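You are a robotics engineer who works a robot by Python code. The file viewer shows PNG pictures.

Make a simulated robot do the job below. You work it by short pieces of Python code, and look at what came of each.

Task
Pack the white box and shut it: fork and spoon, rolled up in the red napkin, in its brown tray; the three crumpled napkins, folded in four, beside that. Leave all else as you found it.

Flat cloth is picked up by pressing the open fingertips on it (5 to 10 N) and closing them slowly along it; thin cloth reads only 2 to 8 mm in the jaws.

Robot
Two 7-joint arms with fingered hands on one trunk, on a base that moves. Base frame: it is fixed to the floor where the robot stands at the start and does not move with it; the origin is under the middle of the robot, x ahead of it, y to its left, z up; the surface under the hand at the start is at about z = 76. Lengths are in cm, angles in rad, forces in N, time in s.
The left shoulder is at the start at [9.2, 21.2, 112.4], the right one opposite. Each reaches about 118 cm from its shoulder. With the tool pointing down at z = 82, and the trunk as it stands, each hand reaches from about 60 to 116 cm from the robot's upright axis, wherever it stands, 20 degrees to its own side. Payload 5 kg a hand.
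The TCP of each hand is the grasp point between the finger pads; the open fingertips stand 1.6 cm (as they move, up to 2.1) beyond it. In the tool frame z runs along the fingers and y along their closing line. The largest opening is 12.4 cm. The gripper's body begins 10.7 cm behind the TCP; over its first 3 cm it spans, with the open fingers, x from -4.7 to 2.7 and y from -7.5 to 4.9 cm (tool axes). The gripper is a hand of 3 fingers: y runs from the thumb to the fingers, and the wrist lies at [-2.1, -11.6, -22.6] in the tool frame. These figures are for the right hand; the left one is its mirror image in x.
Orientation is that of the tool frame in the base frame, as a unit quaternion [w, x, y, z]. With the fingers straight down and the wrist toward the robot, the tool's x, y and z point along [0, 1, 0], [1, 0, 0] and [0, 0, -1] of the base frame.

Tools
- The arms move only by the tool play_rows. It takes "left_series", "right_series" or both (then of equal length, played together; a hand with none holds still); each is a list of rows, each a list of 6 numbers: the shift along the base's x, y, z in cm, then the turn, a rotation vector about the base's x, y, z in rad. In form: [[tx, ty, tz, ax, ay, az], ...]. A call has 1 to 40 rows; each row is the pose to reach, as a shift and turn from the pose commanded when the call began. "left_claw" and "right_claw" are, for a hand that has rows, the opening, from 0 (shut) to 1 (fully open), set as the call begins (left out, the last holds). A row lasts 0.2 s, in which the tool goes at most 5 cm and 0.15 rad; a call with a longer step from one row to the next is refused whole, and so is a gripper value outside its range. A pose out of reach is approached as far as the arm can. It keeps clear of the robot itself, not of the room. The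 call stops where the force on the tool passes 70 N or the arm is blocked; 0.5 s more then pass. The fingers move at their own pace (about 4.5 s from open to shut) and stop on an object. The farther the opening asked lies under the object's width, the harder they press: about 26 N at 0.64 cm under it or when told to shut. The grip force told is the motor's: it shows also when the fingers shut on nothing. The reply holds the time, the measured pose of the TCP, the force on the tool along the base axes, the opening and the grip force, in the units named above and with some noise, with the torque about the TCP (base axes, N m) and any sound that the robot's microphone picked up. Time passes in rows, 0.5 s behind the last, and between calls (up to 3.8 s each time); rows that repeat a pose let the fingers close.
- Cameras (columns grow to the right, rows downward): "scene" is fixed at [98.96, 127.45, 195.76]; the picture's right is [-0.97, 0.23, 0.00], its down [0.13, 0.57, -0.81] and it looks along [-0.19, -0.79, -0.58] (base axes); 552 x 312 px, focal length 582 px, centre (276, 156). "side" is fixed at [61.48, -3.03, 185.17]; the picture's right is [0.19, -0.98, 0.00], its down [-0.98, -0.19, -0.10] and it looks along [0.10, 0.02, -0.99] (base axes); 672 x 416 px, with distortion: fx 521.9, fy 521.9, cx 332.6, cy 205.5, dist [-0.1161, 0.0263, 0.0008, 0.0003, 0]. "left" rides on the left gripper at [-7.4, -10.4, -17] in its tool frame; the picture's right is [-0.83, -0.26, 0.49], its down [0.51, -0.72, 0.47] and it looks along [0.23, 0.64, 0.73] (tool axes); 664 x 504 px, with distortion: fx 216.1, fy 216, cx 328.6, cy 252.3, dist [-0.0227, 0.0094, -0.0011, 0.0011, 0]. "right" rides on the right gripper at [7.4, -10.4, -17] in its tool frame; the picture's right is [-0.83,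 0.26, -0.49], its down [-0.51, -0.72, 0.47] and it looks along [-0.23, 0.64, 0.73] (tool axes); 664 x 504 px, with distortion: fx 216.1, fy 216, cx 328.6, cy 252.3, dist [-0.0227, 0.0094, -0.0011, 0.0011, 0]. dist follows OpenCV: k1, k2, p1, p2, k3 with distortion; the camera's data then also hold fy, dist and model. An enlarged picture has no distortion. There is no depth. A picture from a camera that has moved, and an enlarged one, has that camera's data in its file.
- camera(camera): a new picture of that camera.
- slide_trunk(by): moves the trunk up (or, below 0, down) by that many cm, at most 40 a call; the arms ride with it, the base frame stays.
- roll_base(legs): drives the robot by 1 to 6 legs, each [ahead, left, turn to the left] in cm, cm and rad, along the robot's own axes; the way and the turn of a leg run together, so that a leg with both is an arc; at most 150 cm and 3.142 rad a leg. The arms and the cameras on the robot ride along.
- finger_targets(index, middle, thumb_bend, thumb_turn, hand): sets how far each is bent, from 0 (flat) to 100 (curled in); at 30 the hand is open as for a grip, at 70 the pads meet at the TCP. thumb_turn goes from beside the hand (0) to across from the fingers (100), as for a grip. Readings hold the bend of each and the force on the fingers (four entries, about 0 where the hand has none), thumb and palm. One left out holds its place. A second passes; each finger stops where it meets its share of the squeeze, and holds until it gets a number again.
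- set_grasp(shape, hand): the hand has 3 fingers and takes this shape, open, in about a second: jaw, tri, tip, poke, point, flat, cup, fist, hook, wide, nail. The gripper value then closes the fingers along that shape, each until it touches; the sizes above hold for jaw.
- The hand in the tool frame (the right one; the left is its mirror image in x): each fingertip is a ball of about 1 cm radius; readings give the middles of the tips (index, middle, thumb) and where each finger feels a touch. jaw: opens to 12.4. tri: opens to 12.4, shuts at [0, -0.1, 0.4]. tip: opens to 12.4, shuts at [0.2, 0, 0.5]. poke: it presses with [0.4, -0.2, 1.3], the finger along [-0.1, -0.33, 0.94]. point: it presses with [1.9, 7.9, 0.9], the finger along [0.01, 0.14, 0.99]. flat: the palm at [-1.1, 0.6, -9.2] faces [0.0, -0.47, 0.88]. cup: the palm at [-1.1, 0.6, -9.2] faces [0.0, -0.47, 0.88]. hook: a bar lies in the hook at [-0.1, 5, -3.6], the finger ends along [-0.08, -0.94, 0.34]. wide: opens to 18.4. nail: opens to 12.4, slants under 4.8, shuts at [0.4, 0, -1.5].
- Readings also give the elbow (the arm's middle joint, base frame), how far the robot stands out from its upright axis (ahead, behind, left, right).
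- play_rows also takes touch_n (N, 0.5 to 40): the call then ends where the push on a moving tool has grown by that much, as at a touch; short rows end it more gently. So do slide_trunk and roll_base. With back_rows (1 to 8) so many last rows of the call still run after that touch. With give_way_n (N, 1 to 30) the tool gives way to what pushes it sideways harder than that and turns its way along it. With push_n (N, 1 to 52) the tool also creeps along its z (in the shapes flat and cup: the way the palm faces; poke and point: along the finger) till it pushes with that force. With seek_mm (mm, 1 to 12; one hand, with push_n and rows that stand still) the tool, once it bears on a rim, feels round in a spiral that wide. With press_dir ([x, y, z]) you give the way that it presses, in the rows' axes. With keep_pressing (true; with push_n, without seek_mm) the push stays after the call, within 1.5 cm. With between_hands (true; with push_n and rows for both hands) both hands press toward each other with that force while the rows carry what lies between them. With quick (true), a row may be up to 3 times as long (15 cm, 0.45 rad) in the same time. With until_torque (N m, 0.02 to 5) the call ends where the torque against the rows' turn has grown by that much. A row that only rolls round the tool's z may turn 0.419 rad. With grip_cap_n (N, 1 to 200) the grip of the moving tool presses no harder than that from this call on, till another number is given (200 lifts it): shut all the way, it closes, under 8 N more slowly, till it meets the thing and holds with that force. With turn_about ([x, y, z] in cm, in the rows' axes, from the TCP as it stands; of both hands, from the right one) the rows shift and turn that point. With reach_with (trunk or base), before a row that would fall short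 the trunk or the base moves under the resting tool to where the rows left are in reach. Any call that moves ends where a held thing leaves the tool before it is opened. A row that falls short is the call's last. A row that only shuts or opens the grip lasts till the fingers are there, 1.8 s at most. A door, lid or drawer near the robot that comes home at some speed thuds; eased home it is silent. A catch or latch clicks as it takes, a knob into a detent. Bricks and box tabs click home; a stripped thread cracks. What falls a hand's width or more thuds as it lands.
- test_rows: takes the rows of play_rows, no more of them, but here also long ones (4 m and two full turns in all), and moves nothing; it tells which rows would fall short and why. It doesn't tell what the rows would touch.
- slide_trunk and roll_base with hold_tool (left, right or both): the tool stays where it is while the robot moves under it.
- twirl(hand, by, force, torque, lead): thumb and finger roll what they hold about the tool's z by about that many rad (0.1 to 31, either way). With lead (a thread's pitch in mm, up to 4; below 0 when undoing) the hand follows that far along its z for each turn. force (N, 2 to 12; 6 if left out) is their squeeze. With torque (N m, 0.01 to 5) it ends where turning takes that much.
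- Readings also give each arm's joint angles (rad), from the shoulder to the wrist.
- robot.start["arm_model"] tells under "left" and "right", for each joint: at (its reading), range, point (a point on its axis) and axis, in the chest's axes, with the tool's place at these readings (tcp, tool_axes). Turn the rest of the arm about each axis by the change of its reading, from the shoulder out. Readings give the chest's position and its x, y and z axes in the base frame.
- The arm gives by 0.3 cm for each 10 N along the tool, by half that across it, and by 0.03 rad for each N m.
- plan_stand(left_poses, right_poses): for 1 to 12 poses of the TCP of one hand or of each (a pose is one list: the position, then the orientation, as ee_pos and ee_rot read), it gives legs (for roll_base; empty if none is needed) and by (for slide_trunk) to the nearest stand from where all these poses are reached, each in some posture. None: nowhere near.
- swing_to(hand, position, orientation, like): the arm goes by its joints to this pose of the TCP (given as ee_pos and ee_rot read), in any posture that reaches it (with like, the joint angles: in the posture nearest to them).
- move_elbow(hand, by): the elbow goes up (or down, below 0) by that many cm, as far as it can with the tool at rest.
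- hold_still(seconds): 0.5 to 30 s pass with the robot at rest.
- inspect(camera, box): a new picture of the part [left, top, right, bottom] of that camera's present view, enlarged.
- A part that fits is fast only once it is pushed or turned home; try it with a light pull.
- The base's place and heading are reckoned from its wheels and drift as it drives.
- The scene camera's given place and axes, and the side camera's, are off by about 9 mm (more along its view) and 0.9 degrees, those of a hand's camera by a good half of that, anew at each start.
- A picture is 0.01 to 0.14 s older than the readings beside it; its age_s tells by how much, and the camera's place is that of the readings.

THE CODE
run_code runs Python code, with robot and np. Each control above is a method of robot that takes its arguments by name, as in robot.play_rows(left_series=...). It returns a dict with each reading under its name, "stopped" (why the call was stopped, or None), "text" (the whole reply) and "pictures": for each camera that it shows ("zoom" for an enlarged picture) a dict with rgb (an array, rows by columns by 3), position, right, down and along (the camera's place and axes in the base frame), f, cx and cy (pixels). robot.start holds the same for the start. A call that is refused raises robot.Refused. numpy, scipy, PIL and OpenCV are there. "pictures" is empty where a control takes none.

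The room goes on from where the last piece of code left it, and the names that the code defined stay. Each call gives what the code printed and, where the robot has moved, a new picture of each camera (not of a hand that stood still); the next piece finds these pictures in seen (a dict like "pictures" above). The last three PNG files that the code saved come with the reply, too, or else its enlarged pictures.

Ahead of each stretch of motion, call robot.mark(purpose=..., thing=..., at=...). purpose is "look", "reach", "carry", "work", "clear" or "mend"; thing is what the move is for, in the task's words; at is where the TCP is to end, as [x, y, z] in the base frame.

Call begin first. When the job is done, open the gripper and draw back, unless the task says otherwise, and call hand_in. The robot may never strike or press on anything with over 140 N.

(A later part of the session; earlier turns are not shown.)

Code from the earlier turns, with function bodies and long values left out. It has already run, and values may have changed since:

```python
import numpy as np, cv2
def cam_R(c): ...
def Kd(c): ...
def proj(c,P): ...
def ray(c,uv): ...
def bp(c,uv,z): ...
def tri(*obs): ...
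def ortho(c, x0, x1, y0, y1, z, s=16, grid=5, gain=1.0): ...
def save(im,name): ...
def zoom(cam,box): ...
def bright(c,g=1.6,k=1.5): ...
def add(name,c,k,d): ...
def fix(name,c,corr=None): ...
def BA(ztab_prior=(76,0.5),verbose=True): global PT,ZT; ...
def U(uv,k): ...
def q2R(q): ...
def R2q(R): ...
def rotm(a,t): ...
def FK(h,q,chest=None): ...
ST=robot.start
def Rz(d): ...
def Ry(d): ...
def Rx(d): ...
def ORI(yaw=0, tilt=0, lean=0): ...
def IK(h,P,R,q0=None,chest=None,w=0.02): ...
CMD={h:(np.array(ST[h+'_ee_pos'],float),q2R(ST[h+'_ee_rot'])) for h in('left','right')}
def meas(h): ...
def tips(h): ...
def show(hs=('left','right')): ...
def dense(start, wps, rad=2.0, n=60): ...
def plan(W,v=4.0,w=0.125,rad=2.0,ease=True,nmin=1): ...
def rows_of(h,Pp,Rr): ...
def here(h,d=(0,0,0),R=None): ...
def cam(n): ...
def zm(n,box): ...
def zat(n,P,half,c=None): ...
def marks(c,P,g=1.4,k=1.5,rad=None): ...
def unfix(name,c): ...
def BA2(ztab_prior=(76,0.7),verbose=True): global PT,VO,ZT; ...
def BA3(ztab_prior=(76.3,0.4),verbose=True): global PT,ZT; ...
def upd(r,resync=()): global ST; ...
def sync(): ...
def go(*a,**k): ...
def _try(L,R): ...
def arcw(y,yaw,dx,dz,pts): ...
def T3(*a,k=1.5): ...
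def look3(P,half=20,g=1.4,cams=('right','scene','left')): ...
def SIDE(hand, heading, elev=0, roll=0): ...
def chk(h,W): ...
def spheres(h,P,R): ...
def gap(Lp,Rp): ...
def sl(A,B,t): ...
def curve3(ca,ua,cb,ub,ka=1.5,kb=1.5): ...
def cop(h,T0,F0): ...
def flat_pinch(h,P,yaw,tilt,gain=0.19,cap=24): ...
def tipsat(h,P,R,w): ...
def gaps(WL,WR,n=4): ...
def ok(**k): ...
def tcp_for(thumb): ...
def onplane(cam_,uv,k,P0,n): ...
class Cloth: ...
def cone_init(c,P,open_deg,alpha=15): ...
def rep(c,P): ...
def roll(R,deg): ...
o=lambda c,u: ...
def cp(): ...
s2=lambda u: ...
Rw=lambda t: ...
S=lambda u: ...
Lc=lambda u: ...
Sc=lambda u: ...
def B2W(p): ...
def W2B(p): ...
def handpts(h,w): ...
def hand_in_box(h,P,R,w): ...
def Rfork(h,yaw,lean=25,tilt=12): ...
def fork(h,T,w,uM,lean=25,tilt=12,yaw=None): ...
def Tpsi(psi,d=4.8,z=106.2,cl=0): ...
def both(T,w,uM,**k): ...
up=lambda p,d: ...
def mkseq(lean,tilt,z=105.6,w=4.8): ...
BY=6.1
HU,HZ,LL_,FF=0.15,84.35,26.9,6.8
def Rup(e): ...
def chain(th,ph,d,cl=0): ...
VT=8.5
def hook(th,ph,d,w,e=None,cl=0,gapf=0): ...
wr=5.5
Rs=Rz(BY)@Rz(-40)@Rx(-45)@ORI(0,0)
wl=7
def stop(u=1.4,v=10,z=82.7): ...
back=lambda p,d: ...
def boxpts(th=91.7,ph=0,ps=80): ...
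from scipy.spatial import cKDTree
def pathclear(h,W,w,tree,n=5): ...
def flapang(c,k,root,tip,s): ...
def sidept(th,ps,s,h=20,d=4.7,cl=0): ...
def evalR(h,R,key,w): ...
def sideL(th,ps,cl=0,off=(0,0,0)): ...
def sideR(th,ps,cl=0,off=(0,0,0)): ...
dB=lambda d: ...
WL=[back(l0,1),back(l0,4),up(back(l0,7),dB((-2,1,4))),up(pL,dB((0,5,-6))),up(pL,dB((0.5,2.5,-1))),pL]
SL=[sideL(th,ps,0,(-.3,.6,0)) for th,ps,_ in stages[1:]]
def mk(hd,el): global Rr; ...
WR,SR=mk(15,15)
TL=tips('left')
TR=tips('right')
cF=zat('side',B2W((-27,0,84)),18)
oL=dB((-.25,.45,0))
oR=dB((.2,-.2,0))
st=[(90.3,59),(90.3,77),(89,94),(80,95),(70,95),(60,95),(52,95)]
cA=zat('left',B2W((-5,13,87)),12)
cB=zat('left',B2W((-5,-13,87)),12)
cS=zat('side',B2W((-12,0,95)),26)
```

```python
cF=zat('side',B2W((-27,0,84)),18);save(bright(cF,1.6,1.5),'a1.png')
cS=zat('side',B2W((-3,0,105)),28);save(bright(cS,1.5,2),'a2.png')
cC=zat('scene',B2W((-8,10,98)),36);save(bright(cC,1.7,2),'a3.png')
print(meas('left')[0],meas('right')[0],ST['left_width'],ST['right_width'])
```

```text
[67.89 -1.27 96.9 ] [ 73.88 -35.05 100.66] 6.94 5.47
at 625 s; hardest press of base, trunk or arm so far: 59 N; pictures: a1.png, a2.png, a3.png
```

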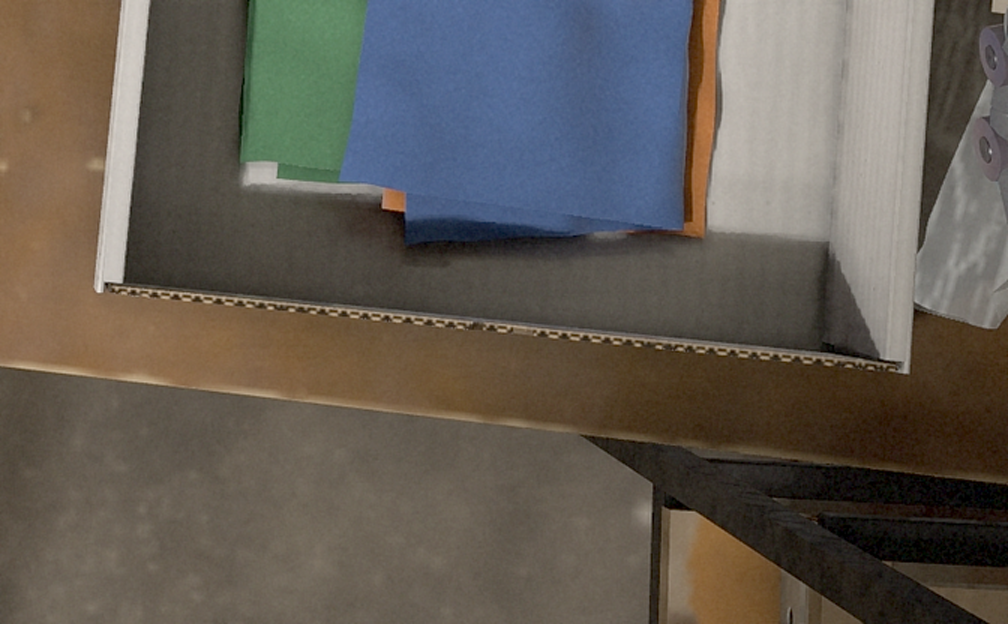

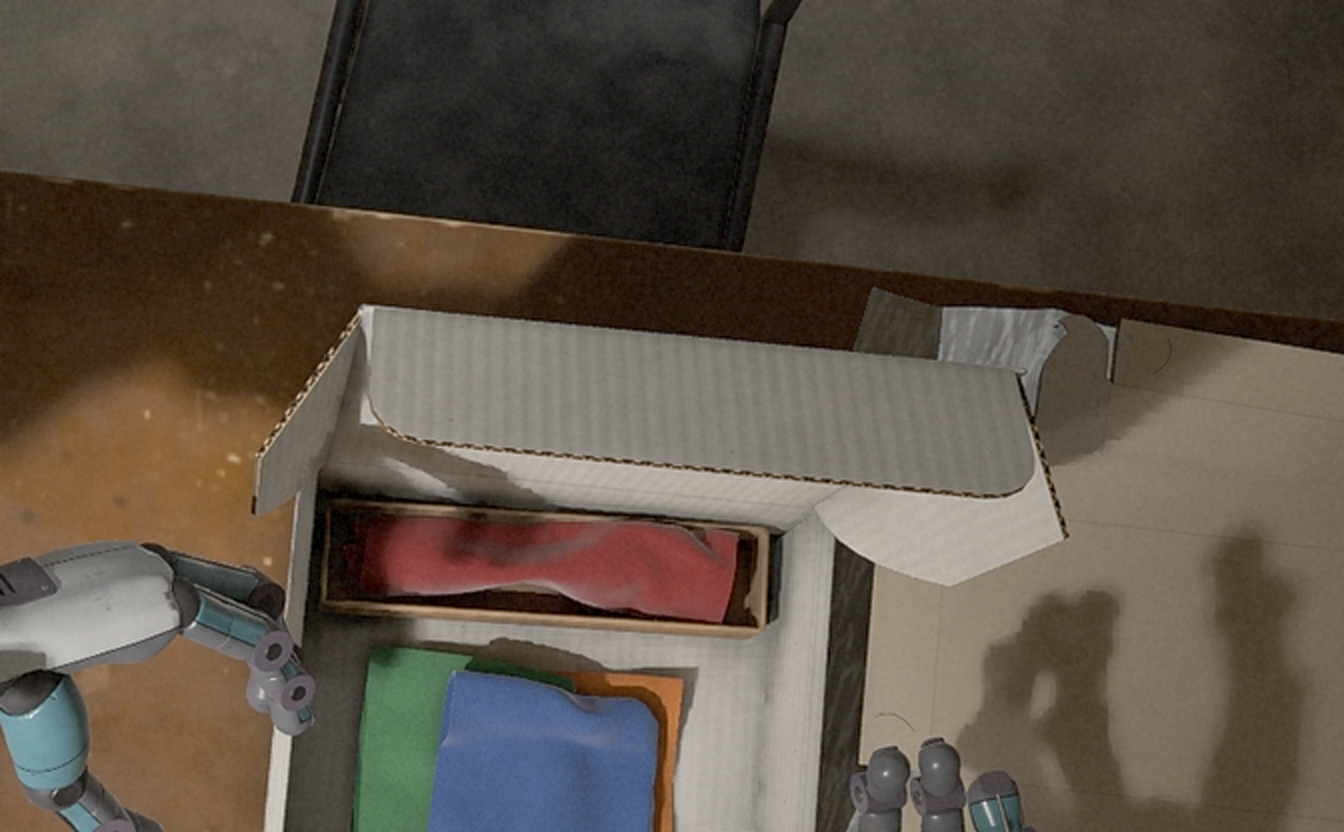

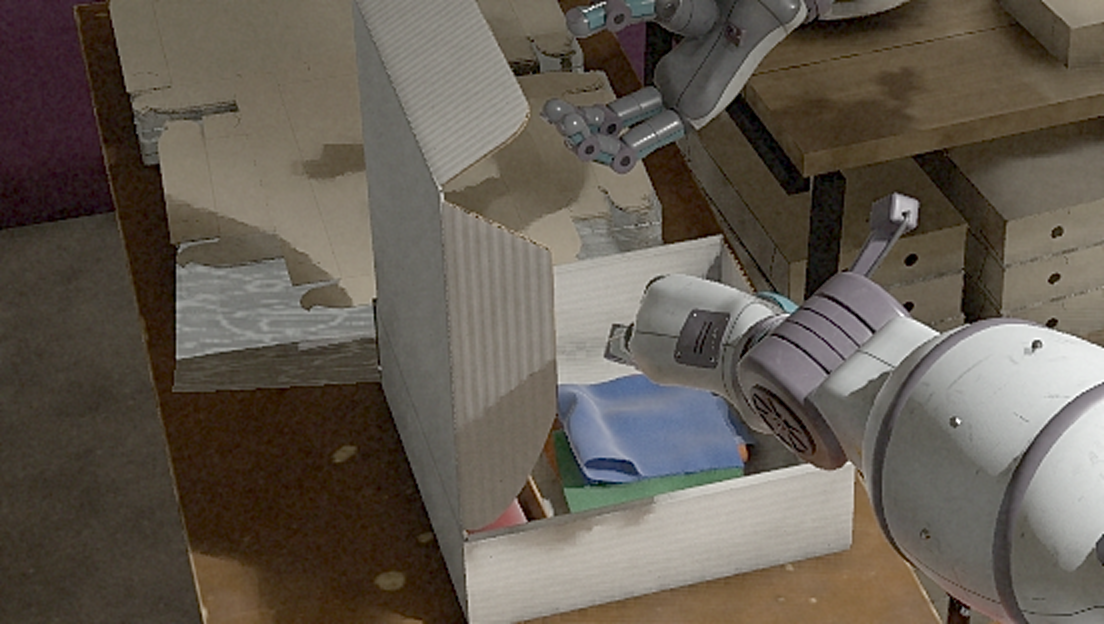

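```python
fc=W2B(bp(cF,U([(94,291),(909,374)],1.5),84.35));print(fc.round(2))
mid_=fc.mean(0);dyaw=np.degrees(np.arctan2(fc[1,0]-fc[0,0],fc[0,1]-fc[1,1]));print(mid_,dyaw)
Fw=B2W((mid_[0],mid_[1],0));BY+=dyaw;BO=Fw+Rz(BY)@np.array([27.45,0,0]);print(BO,BY)
print('crease',W2B(bp(cS,U([(372,307),(1012,369)],2),111.4)).round(2))
Rs2=Rz(-45)@Rx(-45)@ORI(0,0)
def cornerL(th,h=22.5,vT=14.05,gapI=0,off=(0,0,0)):
    hp=handpts('left',7);dI=Rs2@(hp['I'][0]-hp['T'][0])
    T=np.array([1.17+gapI-dI[0],vT,h]);P=T-Rs2@hp['T'][0]
    Q=Ry(th-90)
    return B2W(np.array([HU,0,HZ])+Q@P)+np.array(off),Rz(BY)@Q@Rs2
Rr=Rz(15)@Rup(15)
for th in (88.5,60,30):
    H=hand_in_box('left',*cornerL(th),7);t_=cKDTree(boxpts(th,57,95))
    print(th,{k:(H[k][0].round(1).tolist(),round(float(t_.query(H[k][0])[0]-H[k][1]-.17),1)) for k in ('T','Tip','I','Id','M','Md','P1','W','C')})
sync();oL=dB((-.25,.45,0));oR=dB((.2,-.2,0))
pL=cornerL(88.5,22.5,18.3,1.3,oL);pR=sideR(88.5,59,1.5,oR)
WL=[up(CMD['left'],dB((1,8,3))),up(pL,dB((-1,9,1))),up(pL,dB((.5,3,1.5))),pL]
WR=[up(CMD['right'],dB((1.5,-4.5,1.5))),up(pR,dB((-5,-2,-1))),up(pR,dB((-2,-1,0))),pR]
tr=cKDTree(boxpts(88.5,57,59))
print(pathclear('left',WL,7,tr));print(pathclear('right',WR,5.5,tr))
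SL=[cornerL(88.5,22.5,16.4,.5,oL),cornerL(88,22.5,14.1,0,oL)]+[cornerL(th,h,14.1,0,oL) for th,h in ((80,22.1),(72,21.7),(62,21.3),(52,21),(40,21),(30,21))]
SR=[sideR(88.5,72,0,oR),sideR(88,95,0,oR)]+[sideR(th,95,0,oR) for th in (80,72,62,52,40,30)]
chk('left',WL+SL);ok(L=WL+SL,R=WR+SR)
```

```text
[[-27.74  14.75  84.35]
 [-27.86 -14.88  84.35]]
[-2.78007398e+01 -6.34076486e-02  8.43500000e+01] -0.2443998820765674
[ 88.4212746 -17.4423982   0.       ] 5.855600117923432
crease [[ -0.41  13.16 111.4 ]
 [ -0.36 -12.91 111.4 ]]
88.5 {'T': ([-5.2, 14.0, 106.7], 0.1), 'Tip': ([-5.0, 16.0, 108.3], 1.7), 'I': ([0.7, 7.2, 107.4], 0.0), 'Id': ([1.9, 7.4, 108.5], 1.1), 'M': ([2.0, 8.5, 105.7], 1.2), 'Md': ([3.7, 8.1, 106.7], 2.8), 'P1': ([5.8, 15.3, 113.7], 4.4), 'W': ([2.0, 31.6, 121.7], 15.4), 'C': ([-4.8, 23.2, 124.3], 11.1)}
60 {'T': ([-15.2, 14.0, 101.5], 0.1), 'Tip': ([-15.8, 16.0, 102.9], 1.7), 'I': ([-10.4, 7.2, 104.9], 0.0), 'Id': ([-9.8, 7.4, 106.4], 1.1), 'M': ([-8.4, 8.5, 104.0], 1.2), 'Md': ([-7.4, 8.1, 105.7], 2.8), 'P1': ([-8.9, 15.3, 112.8], 4.4), 'W': ([-16.1, 31.6, 118.1], 15.4), 'C': ([-23.3, 23.2, 117.1], 11.1)}
30 {'T': ([-21.7, 14.0, 91.5], 0.1), 'Tip': ([-22.9, 16.0, 92.5], 1.7), 'I': ([-19.2, 7.2, 96.9], 0.0), 'Id': ([-19.5, 7.4, 98.4], 1.1), 'M': ([-17.1, 8.5, 97.1], 1.2), 'Md': ([-17.1, 8.1, 99.0], 2.8), 'P1': ([-21.9, 15.3, 104.5], 4.4), 'W': ([-30.8, 31.6, 105.4], 15.4), 'C': ([-36.5, 23.2, 101.0], 11.1)}
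[(4.3, 'Mp'), (3.8, 'I'), (2.0, 'I'), (1.1, 'I')]
[(6.9, 'M'), (2.7, 'M'), (1.4, 'Md'), (0.8, 'Mp')]
left [68.1  6.8 99.9] [ 1.88  0.77 -1.64  1.8   1.93 -0.54  0.43] 0.0 [[43.0, 64.0, 121.0], [68.0, 28.0, 114.0]]
left [ 84.2   7.  108.2] [ 1.9   0.52 -1.43  1.23  2.19 -0.93  0.03] 0.0 [[50.0, 54.0, 121.0], [86.0, 28.0, 123.0]]
left [ 86.3   1.2 108.7] [ 1.91  0.39 -1.44  1.11  2.19 -0.93  0.04] 0.0 [[52.0, 48.0, 122.0], [88.0, 22.0, 123.0]]
left [ 86.1  -1.8 107.2] [ 1.9   0.35 -1.45  1.09  2.17 -0.89  0.05] 0.0 [[53.0, 46.0, 121.0], [88.0, 19.0, 122.0]]
left [ 85.5  -3.8 107.1] [ 1.91  0.33 -1.46  1.1   2.16 -0.87  0.08] 0.0 [[53.0, 45.0, 121.0], [87.0, 17.0, 122.0]]
left [ 85.   -6.1 107.1] [ 1.91  0.3  -1.48  1.11  2.15 -0.84  0.1 ] 0.0 [[53.0, 44.0, 121.0], [87.0, 15.0, 122.0]]
left [ 82.   -6.5 106.2] [ 1.93  0.38 -1.54  1.32  2.02 -0.67  0.17] 0.0 [[52.0, 47.0, 122.0], [81.0, 14.0, 121.0]]
left [ 79.1  -6.7 104.9] [ 1.96  0.44 -1.62  1.48  1.85 -0.51  0.28] 0.0 [[51.0, 50.0, 123.0], [77.0, 14.0, 120.0]]
left [ 75.9  -7.1 102.8] [ 1.93  0.49 -1.63  1.66  1.39 -0.41  0.57] 0.0 [[50.0, 52.0, 122.0], [71.0, 13.0, 118.0]]
left [ 73.   -7.4 100.3] [ 1.77  0.52 -1.51  1.79  0.91 -0.48  0.76] 0.0 [[49.0, 54.0, 116.0], [65.0, 12.0, 114.0]]
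left [70.  -7.7 97. ] [ 1.56  0.53 -1.39  1.9   0.5  -0.55  0.81] 0.0 [[46.0, 54.0, 108.0], [60.0, 12.0, 109.0]]
left [68.1 -7.9 93.9] [ 1.4   0.52 -1.33  1.95  0.21 -0.56  0.79] 0.0 [[42.0, 54.0, 102.0], [56.0, 11.0, 105.0]]
20 rows: every row is in reach
at 625 s; hardest press of base, trunk or arm so far: 59 N; pictures: scene, side
```

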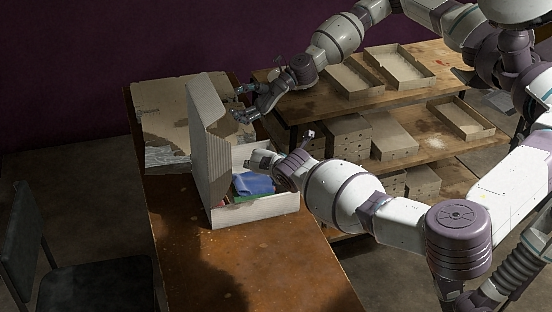

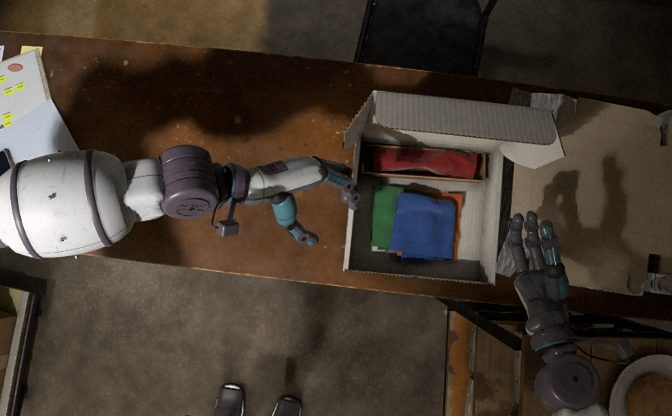

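```python
robot.mark(purpose='mend',thing="white box, new hold on the lid and side flaps",at=SL[1][0].round(1).tolist())
go(L=WL,R=WR,v=3,rad=2,quiet=True)
Fz={h:np.array(ST[h+'_contact_force']) for h in ('left','right')};print(Fz)
robot.mark(purpose='work',thing="white box, lower the lid with its side flaps in",at=SL[-1][0].round(1).tolist())
go(L=SL[:4],R=SR[:4],v=1.1,rad=0.5,hold=2)
cS=zat('side',B2W((-12,0,95)),26);save(bright(cS,1.5,2),'a2.png')
cA=zat('left',B2W((-5,13,95)),22);save(bright(cA,1.6,1.5),'a1.png')
cC=zat('scene',B2W((-8,10,98)),36);save(bright(cC,1.7,2),'a3.png')
```

```text
{'left': array([ 1.3, -0.9,  0. ]), 'right': array([ 0.4, -0.3,  0. ])}
t 632.9 stopped None
left P [79.19, -6.78, 104.96] cmd [ 79.11  -6.74 104.88] rerr [-0.002  0.003 -0.002] F [1.5, 1.4, 1.1] w 6.94 g 0.0 ff [0.5, 0.0, 0.0, 0.1, 1.8, 0.0] el [51.5, 49.91, 123.81]
right P [78.68, -34.67, 105.43] cmd [ 78.76 -34.65 105.39] rerr [-0.001 -0.008 -0.005] F [0.8, -2.2, 0.5] w 5.41 g 0.2 ff [0.0, 2.0, 0.1, 0.0, 0.0, 0.1] el [16.21, -56.41, 126.49]
  > left joints allow a turn about the tool's z of: [1.92, -3.142]
  > right joints allow a turn about the tool's z of: [6.283, -2.967]
  > hardest press of base, trunk or arm so far: 59 N
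  > stops so far: 1
at 634 s; hardest press of base, trunk or arm so far: 59 N; pictures: scene, right, left, side, a2.png, a1.png, a3.png
```

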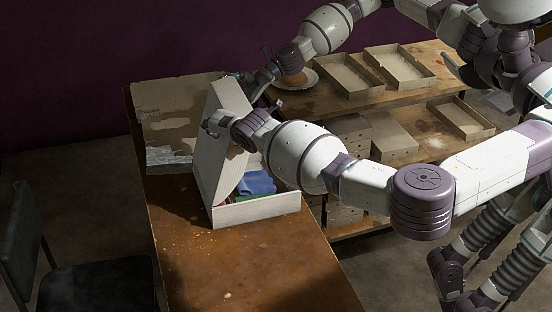

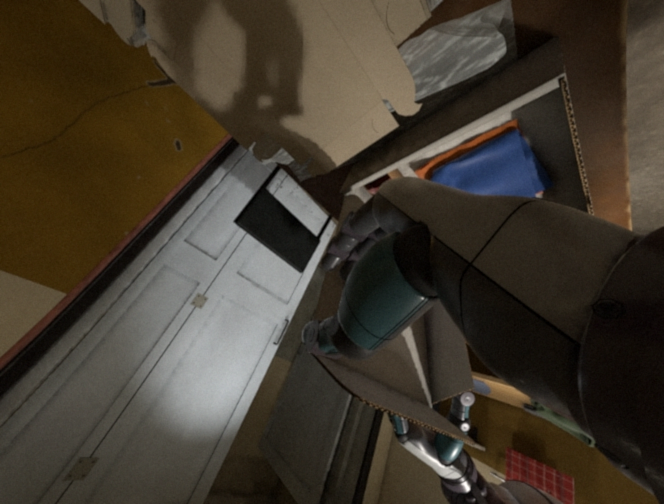

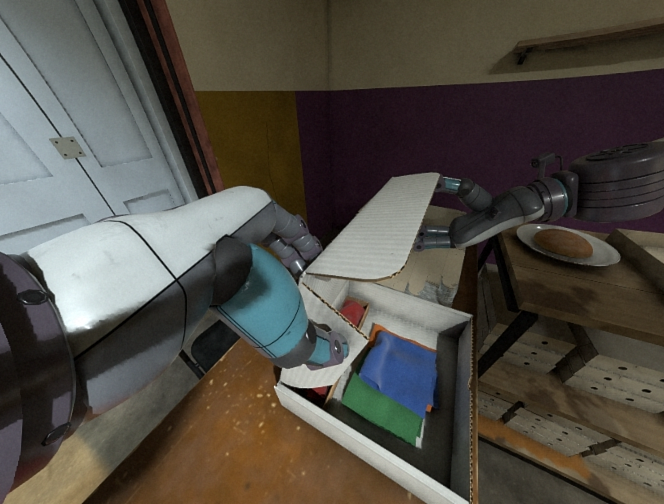

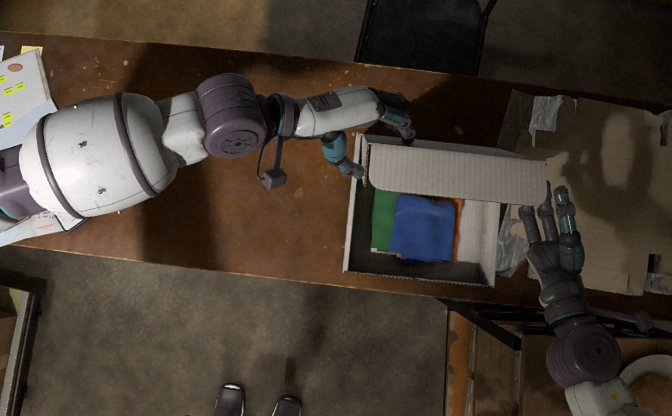

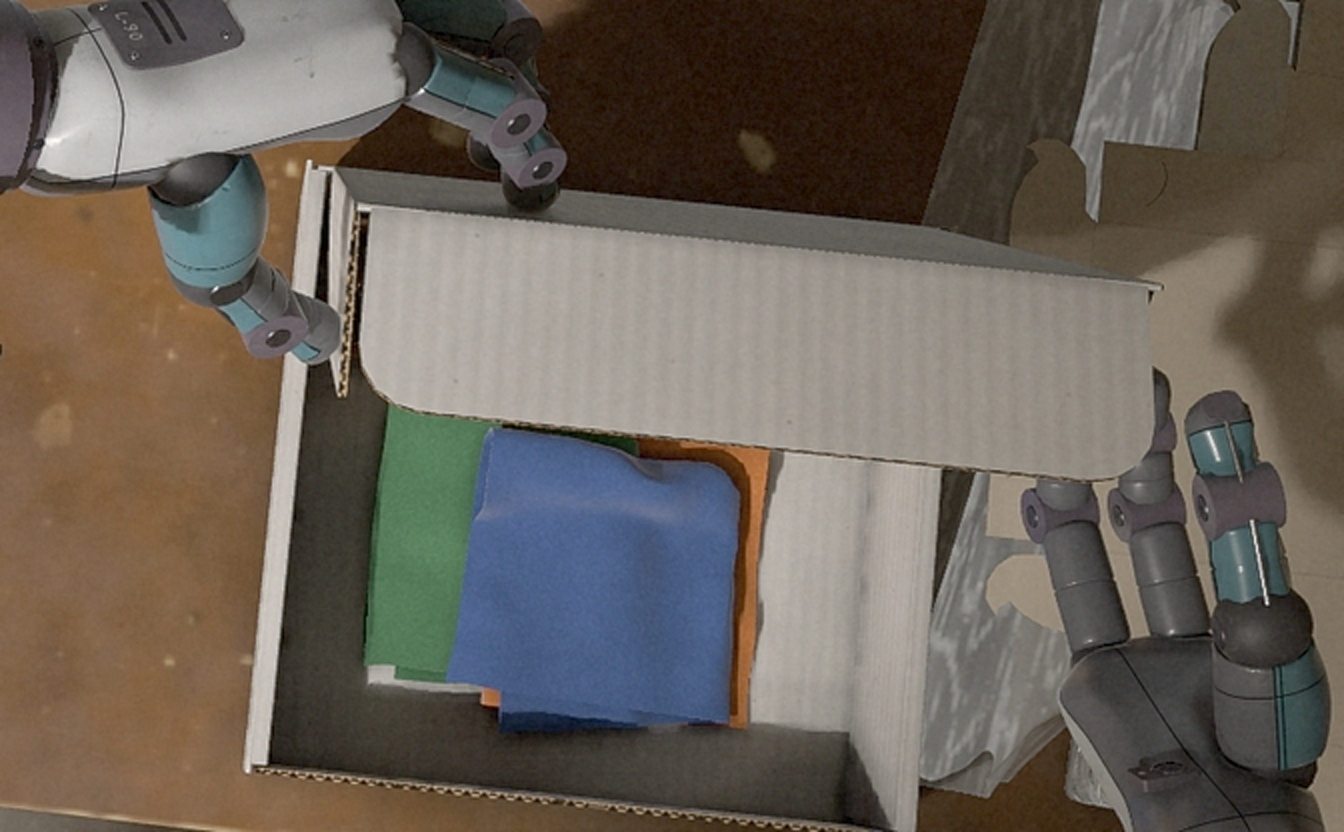

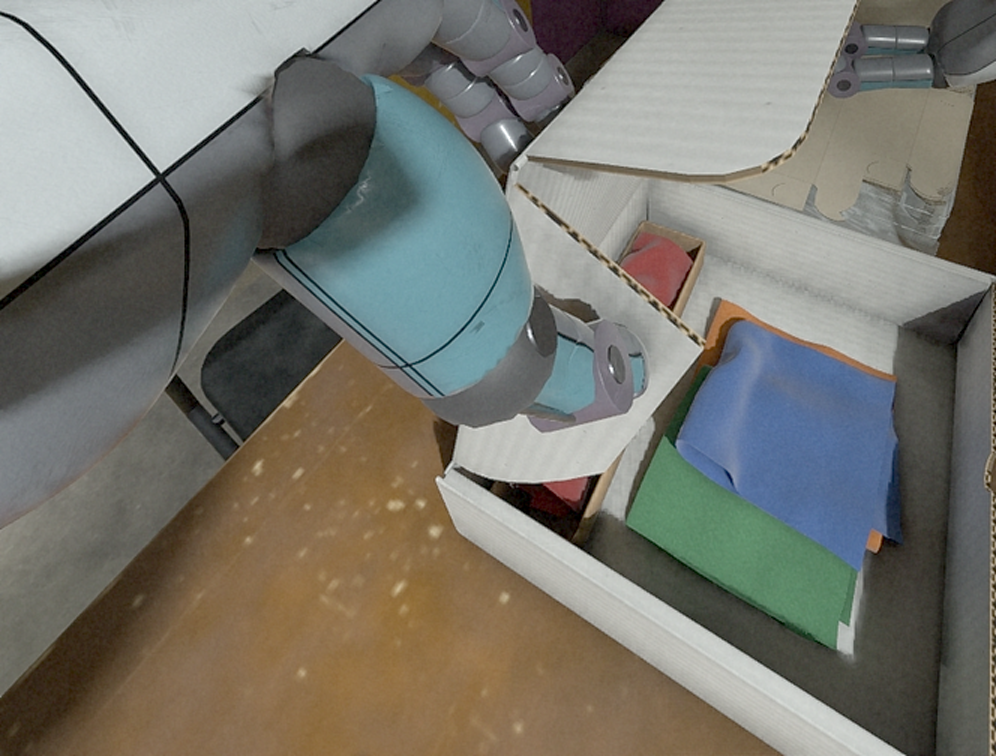

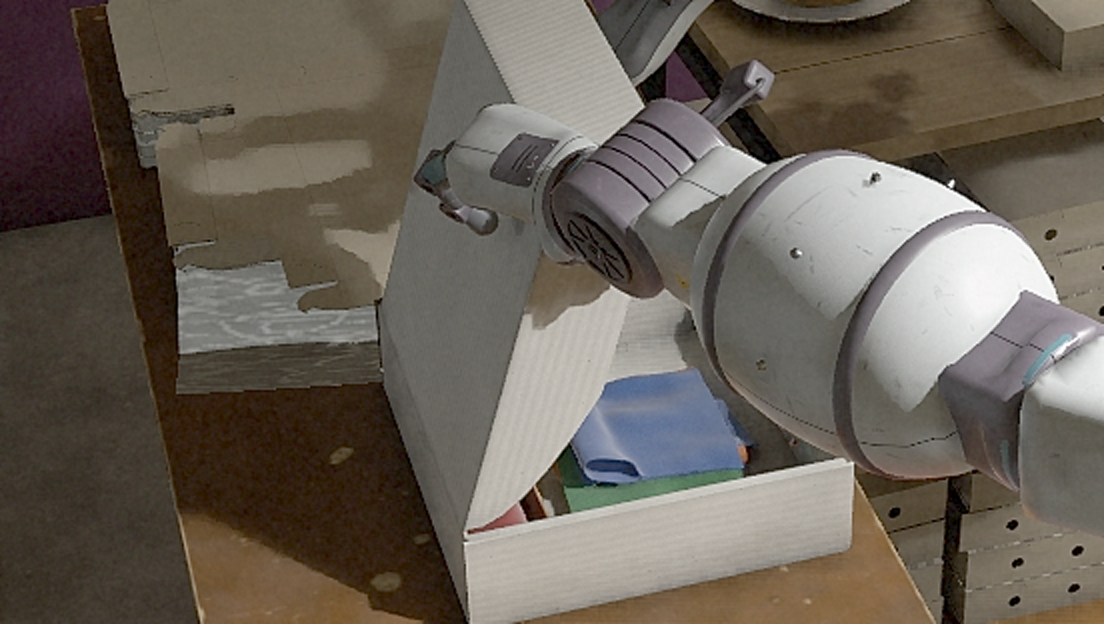

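```python
go(L=SL[4:7],R=SR[4:7],v=1.2,rad=0.5,hold=1)
cS=zat('side',B2W((-14,0,92)),26);save(bright(cS,1.5,2),'a2.png')
cA=zat('left',B2W((-9,13,86)),14);cB=zat('right',B2W((-8,-14,86)),14);save(np.hstack([bright(cA,1.6,1),bright(cB,2,1)]),'a1.png')
cC=zat('scene',B2W((-12,10,90)),26);save(bright(cC,1.7,2),'a3.png')
```

```text
t 636.6 stopped None
left P [70.02, -7.68, 97.1] cmd [70.04 -7.67 97.03] rerr [ 0.002 -0.003 -0.002] F [-0.5, 1.6, 1.5] w 7.1 g 0.0 ff [0.9, 0.1, 0.1, 0.0, 2.2, 0.0] el [47.4, 54.41, 112.19]
right P [71.07, -35.45, 97.06] cmd [ 71.13 -35.43  97.03] rerr [-0.001 -0.008 -0.005] F [0.8, -1.5, 0.4] w 5.5 g 0.1 ff [0.0, 1.3, 0.0, 0.0, 0.0, 0.0] el [11.3, -57.11, 123.59]
  > left joints allow a turn about the tool's z of: [5.411, -1.92]
  > right joints allow a turn about the tool's z of: [0.0, 0.0]
  > hardest press of base, trunk or arm so far: 59 N
  > stops so far: 1
at 637 s; hardest press of base, trunk or arm so far: 59 N; pictures: scene, right, left, side, a2.png, a1.png, a3.png
```

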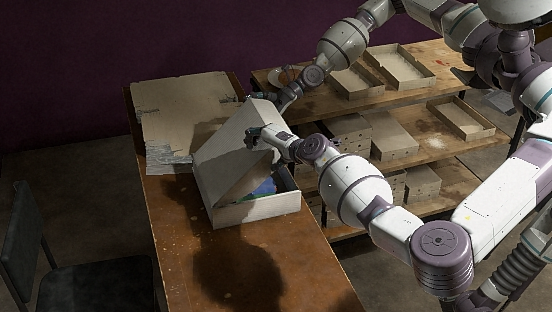

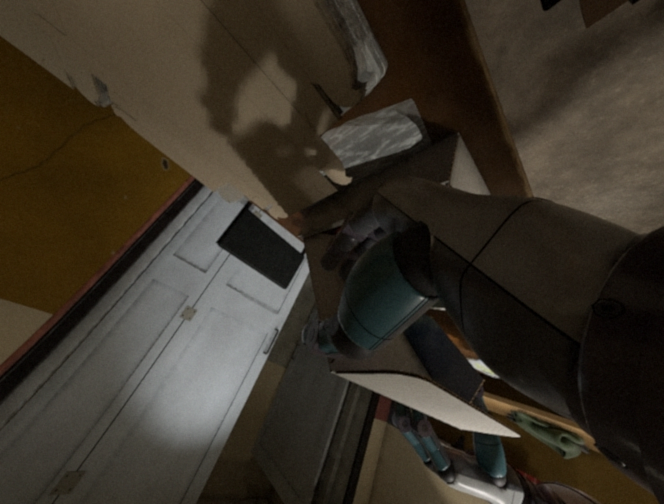

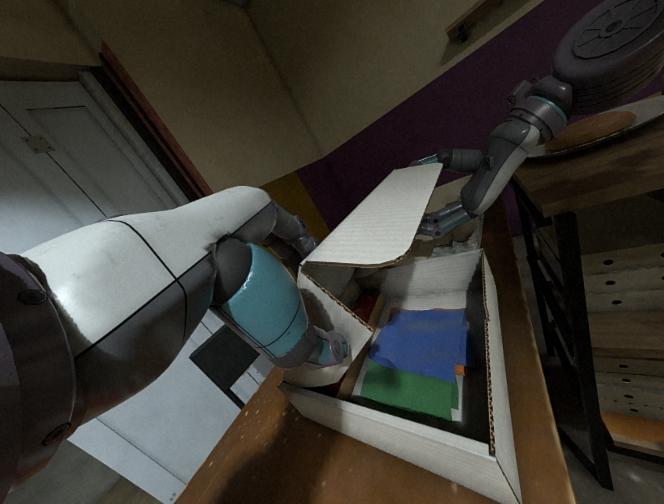

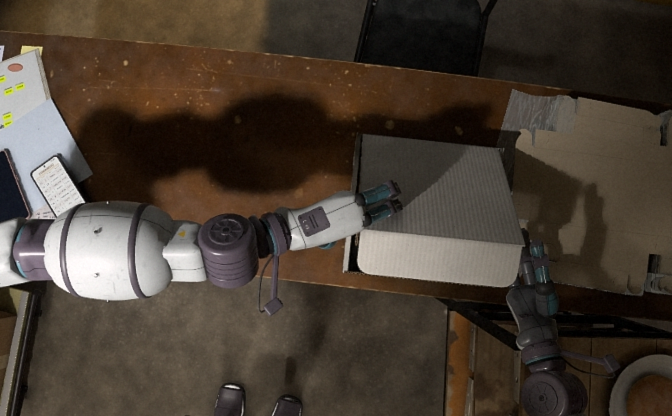

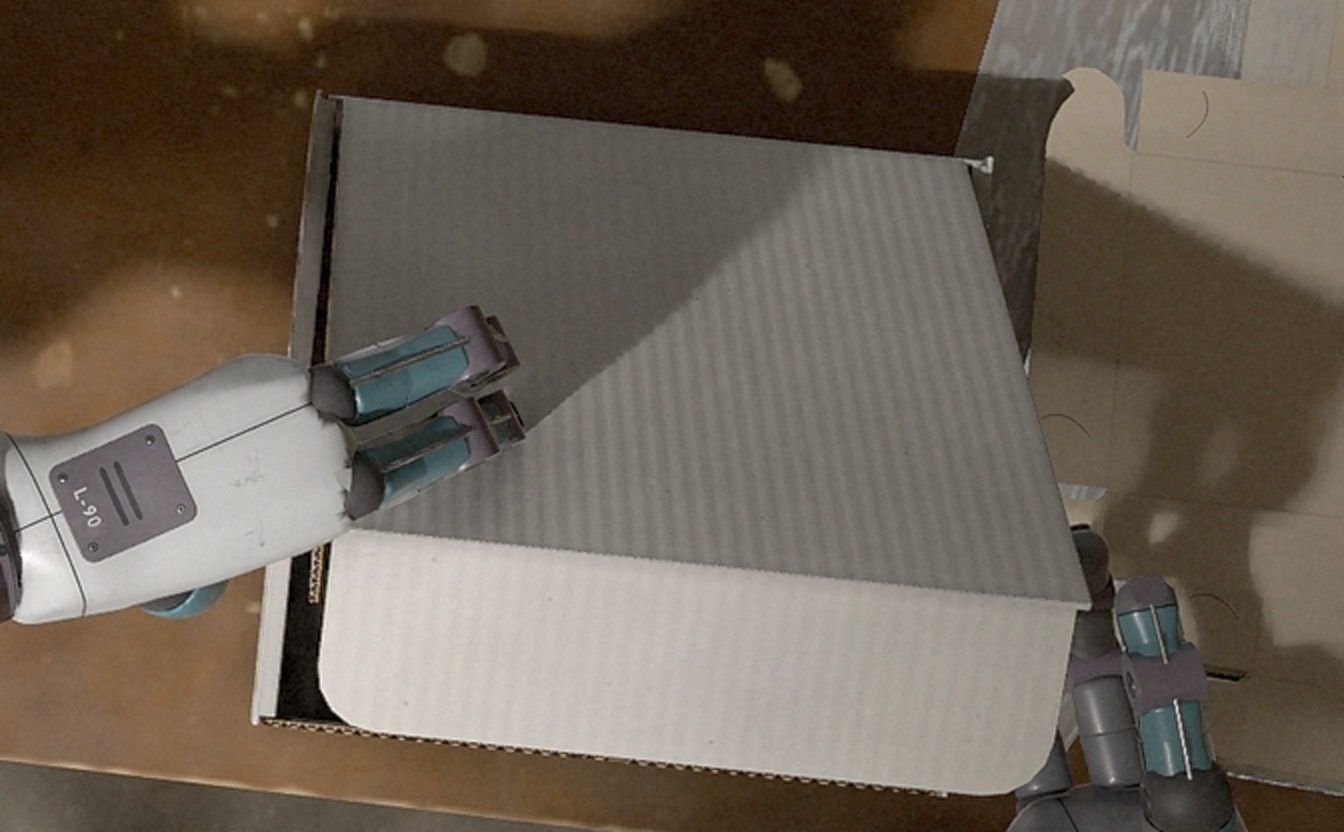

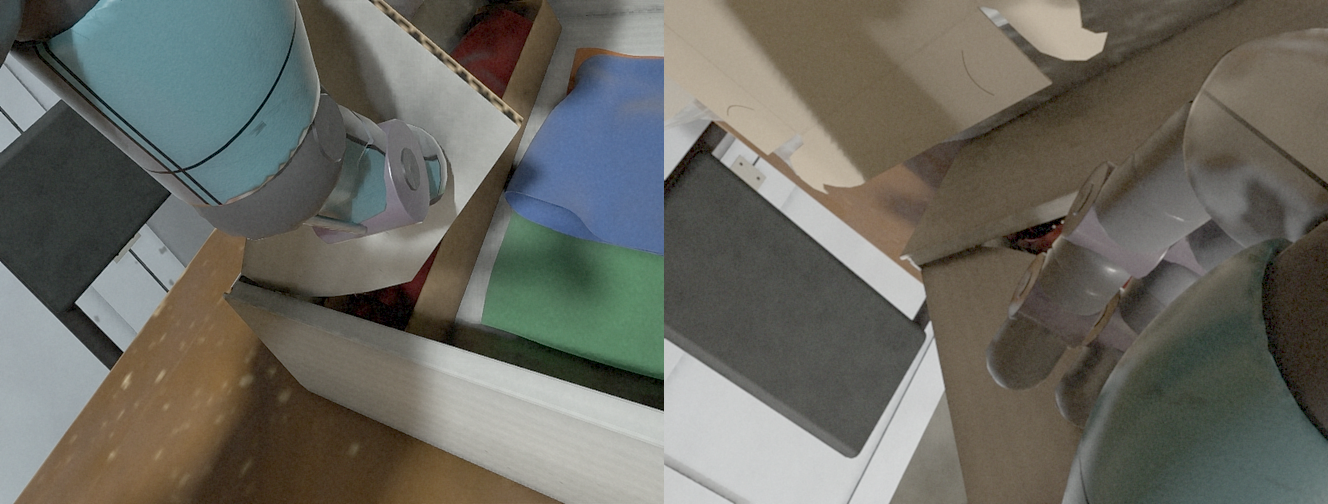

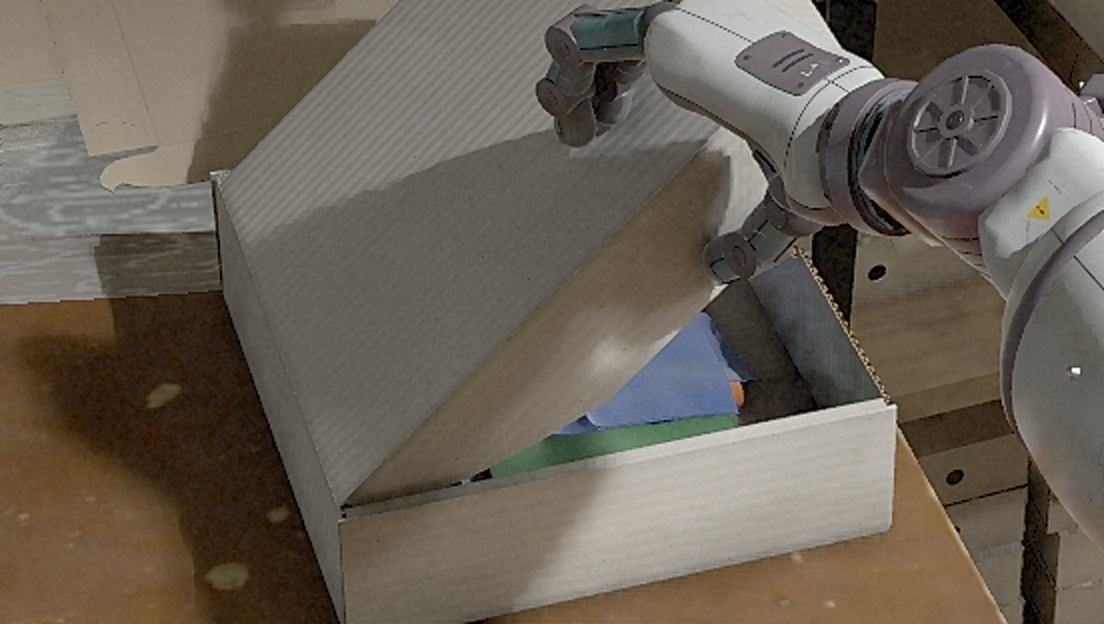

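```python
import inspect as _ins
print(len(SL),len(SR))
for i in range(len(SL)): print(i,np.round(SL[i][0],1),np.round(SR[i][0],1))
print(oL,oR,Rs,Rs2,wl,wr,VT)
print(ST['text'])
for n in ('side','scene','left','right'):
    c=cam(n)
look3(B2W((-16,0,90)),24,cams=('side','scene','right'))
```

```text
8 8
0 [ 85.5  -3.8 107.1] [ 85.  -35.8 107.7]
1 [ 85.   -6.1 107.1] [ 84.  -34.1 107.7]
2 [ 82.   -6.5 106.2] [ 81.3 -34.4 106.7]
3 [ 79.1  -6.7 104.9] [ 78.8 -34.6 105.4]
4 [ 75.9  -7.1 102.8] [ 75.9 -34.9 103.3]
5 [ 73.   -7.4 100.3] [ 73.4 -35.2 100.7]
6 [70.  -7.7 97. ] [ 71.1 -35.4  97. ]
7 [68.1 -7.9 93.9] [ 69.8 -35.6  93.7]
[-0.2946053   0.42214656  0.        ] [ 0.21936077 -0.1785521   0.        ] [[ 0.39438535  0.83001229 -0.39438535]
 [ 0.58690732 -0.55774511 -0.58690732]
 [-0.70710678  0.         -0.70710678]] [[ 0.5         0.70710678 -0.5       ]
 [ 0.5        -0.70710678 -0.5       ]
 [-0.70710678  0.         -0.70710678]] 7 5.5 8.5
t: 636.6
left_ee_pos: [70.02, -7.68, 97.1]
left_ee_rot: [0.279, 0.909, 0.304, 0.056]
left_contact_force: [-0.5, 1.6, 1.5]
left_wrist_torque: [0.12, 0.07, 0.04]
left_width: 7.1
left_grip_force: 0.0
left_shape: jaw
left_bend: [47.0, 47.0, 48.0, 100.0]
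left_finger forces: [0.9, 0.1, 0.1, 0.0, 2.2, 0.0]
left_fingertips: [[-0.75, 4.47, 0.49], [1.5, 4.48, 0.5], [0.04, -4.64, 0.43]]
left_touch: [[-1.19, 3.92, 0.91], -, [-0.38, -3.88, 0.82]]
left_joint angles: [1.688, 0.536, -1.538, 1.904, 0.401, -0.497, 1.011]
left_elbow: [47.4, 54.41, 112.19]
right_ee_pos: [71.07, -35.45, 97.06]
right_ee_rot: [0.653, -0.499, 0.344, -0.454]
right_contact_force: [0.8, -1.5, 0.4]
right_wrist_torque: [-0.03, 0.04, 0.04]
right_width: 5.5
right_grip_force: 0.1
right_shape: jaw
right_bend: [52.0, 52.0, 52.0, 100.0]
right_finger forces: [0.0, 1.3, 0.0, 0.0, 0.0, 0.0]
right_fingertips: [[0.78, 3.75, 0.5], [-1.49, 3.76, 0.52], [-0.03, -3.86, 0.46]]
right_touch: [-, [-2.35, 3.82, 0.71], -]
right_joint angles: [1.691, 1.539, -1.784, 1.963, -0.976, -0.157, -0.78]
right_elbow: [11.3, -57.11, 123.59]
left joints allow a turn about the tool's z of: [5.411, -1.92]
right joints allow a turn about the tool's z of: [0.0, 0.0]
trunk travel left (down, up): [-45.2, 11.1]
robot x, y, heading: [0.24, 11.79, 0.007]
stands out: [76.0, 26.0, 50.0, 76.0]
chest position: [4.9, 11.79, 126.81]
chest axes: [[0.9031, 0.001, -0.4295], [-0.0012, 1.0, -0.0002], [0.4295, 0.0007, 0.9031]]
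hardest press of base, trunk or arm so far: 59 N
stops so far: 1
at 637 s; hardest press of base, trunk or arm so far: 59 N; pictures: a1.png, a2.png, a3.png
```

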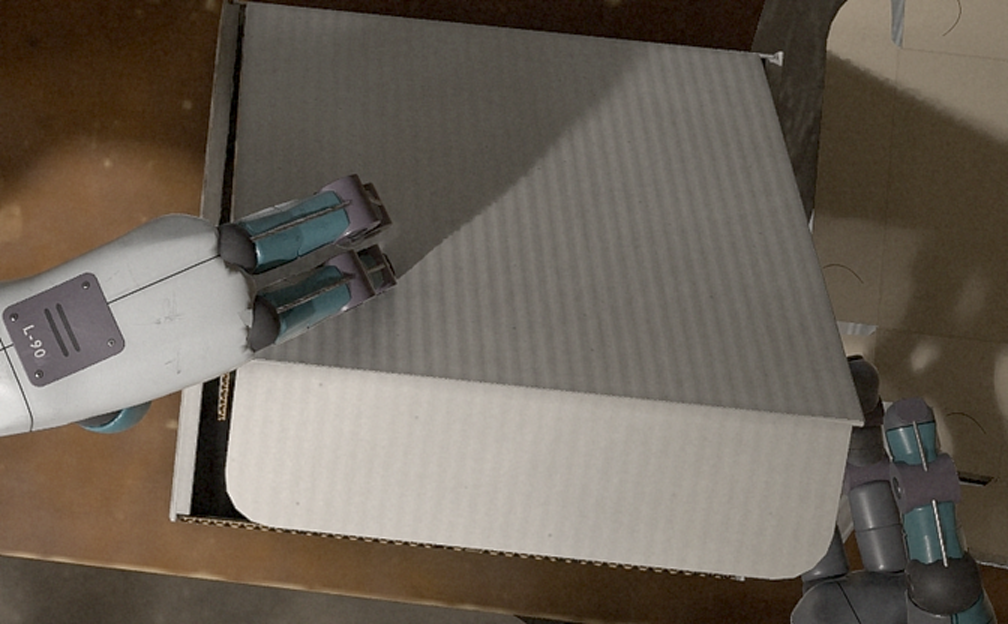

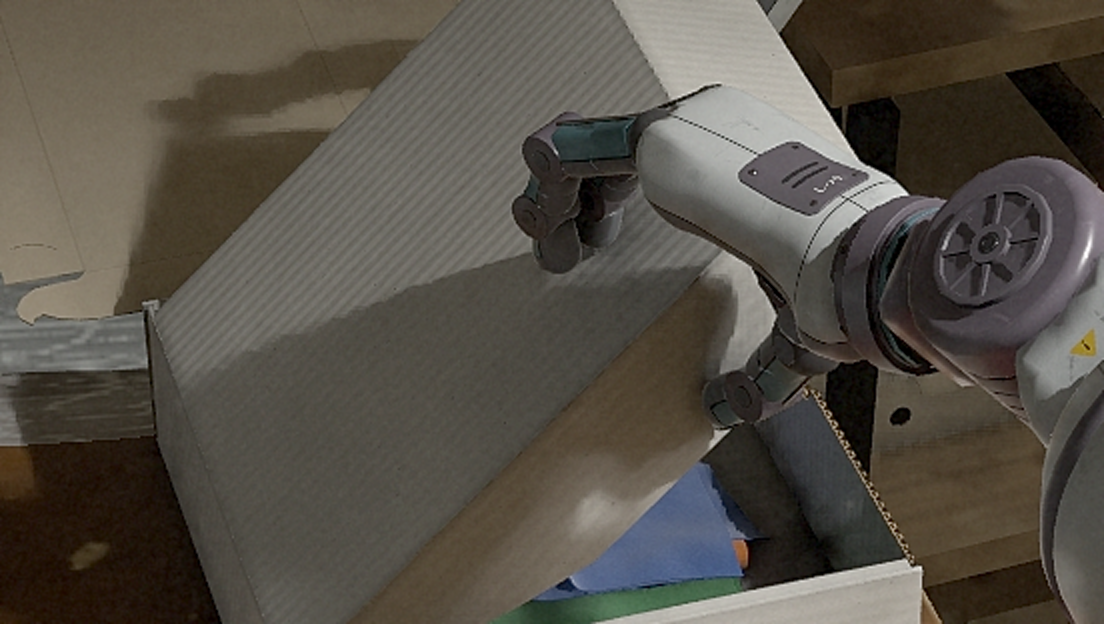

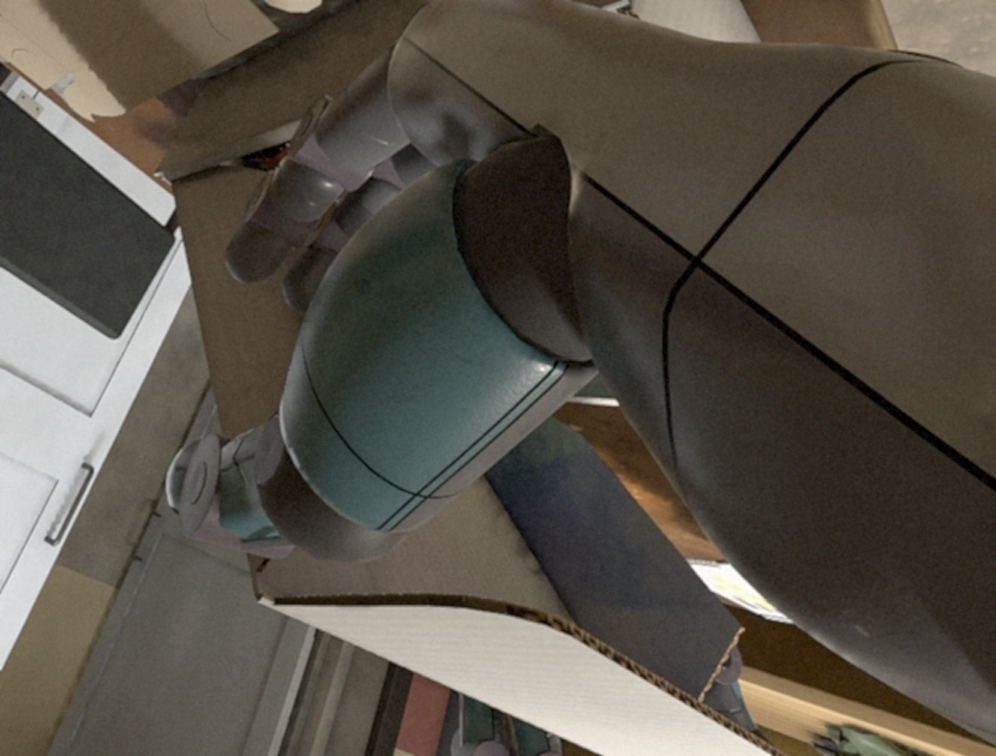

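```python
robot.mark(purpose="work",thing="white box lid",at=[float(x) for x in SL[7][0]])
r=go(L=[SL[7]],R=[SR[7]],v=1.2,hold=2)
print(ST['left_finger forces'],ST['right_finger forces'],ST['left_contact_force'],ST['right_contact_force'])
look3(B2W((-14,0,87)),24,cams=('side','scene','right'))
```

```text
t 639.2 stopped None
left P [68.18, -7.88, 93.88] cmd [68.11 -7.87 93.85] rerr [-0.002  0.    -0.003] F [-0.1, 1.4, 1.1] w 6.98 g 0.0 ff [0.6, 0.1, 0.0, 0.1, 2.3, 0.1] el [44.5, 54.41, 105.6]
right P [69.74, -35.5, 93.72] cmd [ 69.82 -35.56  93.7 ] rerr [-0.001 -0.008 -0.005] F [1.1, -2.3, 0.4] w 5.5 g 0.0 ff [0.0, 1.8, 0.0, 0.0, 0.0, 0.1] el [11.71, -57.0, 123.1]
  > left joints allow a turn about the tool's z of: [5.236, -2.443]
  > right joints allow a turn about the tool's z of: [0.0, 0.0]
  > hardest press of base, trunk or arm so far: 59 N
  > stops so far: 1
[0.6, 0.1, 0.0, 0.1, 2.3, 0.1] [0.0, 1.8, 0.0, 0.0, 0.0, 0.1] [-0.1, 1.4, 1.1] [1.1, -2.3, 0.4]
at 639 s; hardest press of base, trunk or arm so far: 59 N; pictures: scene, right, left, side, a1.png, a2.png, a3.png
```

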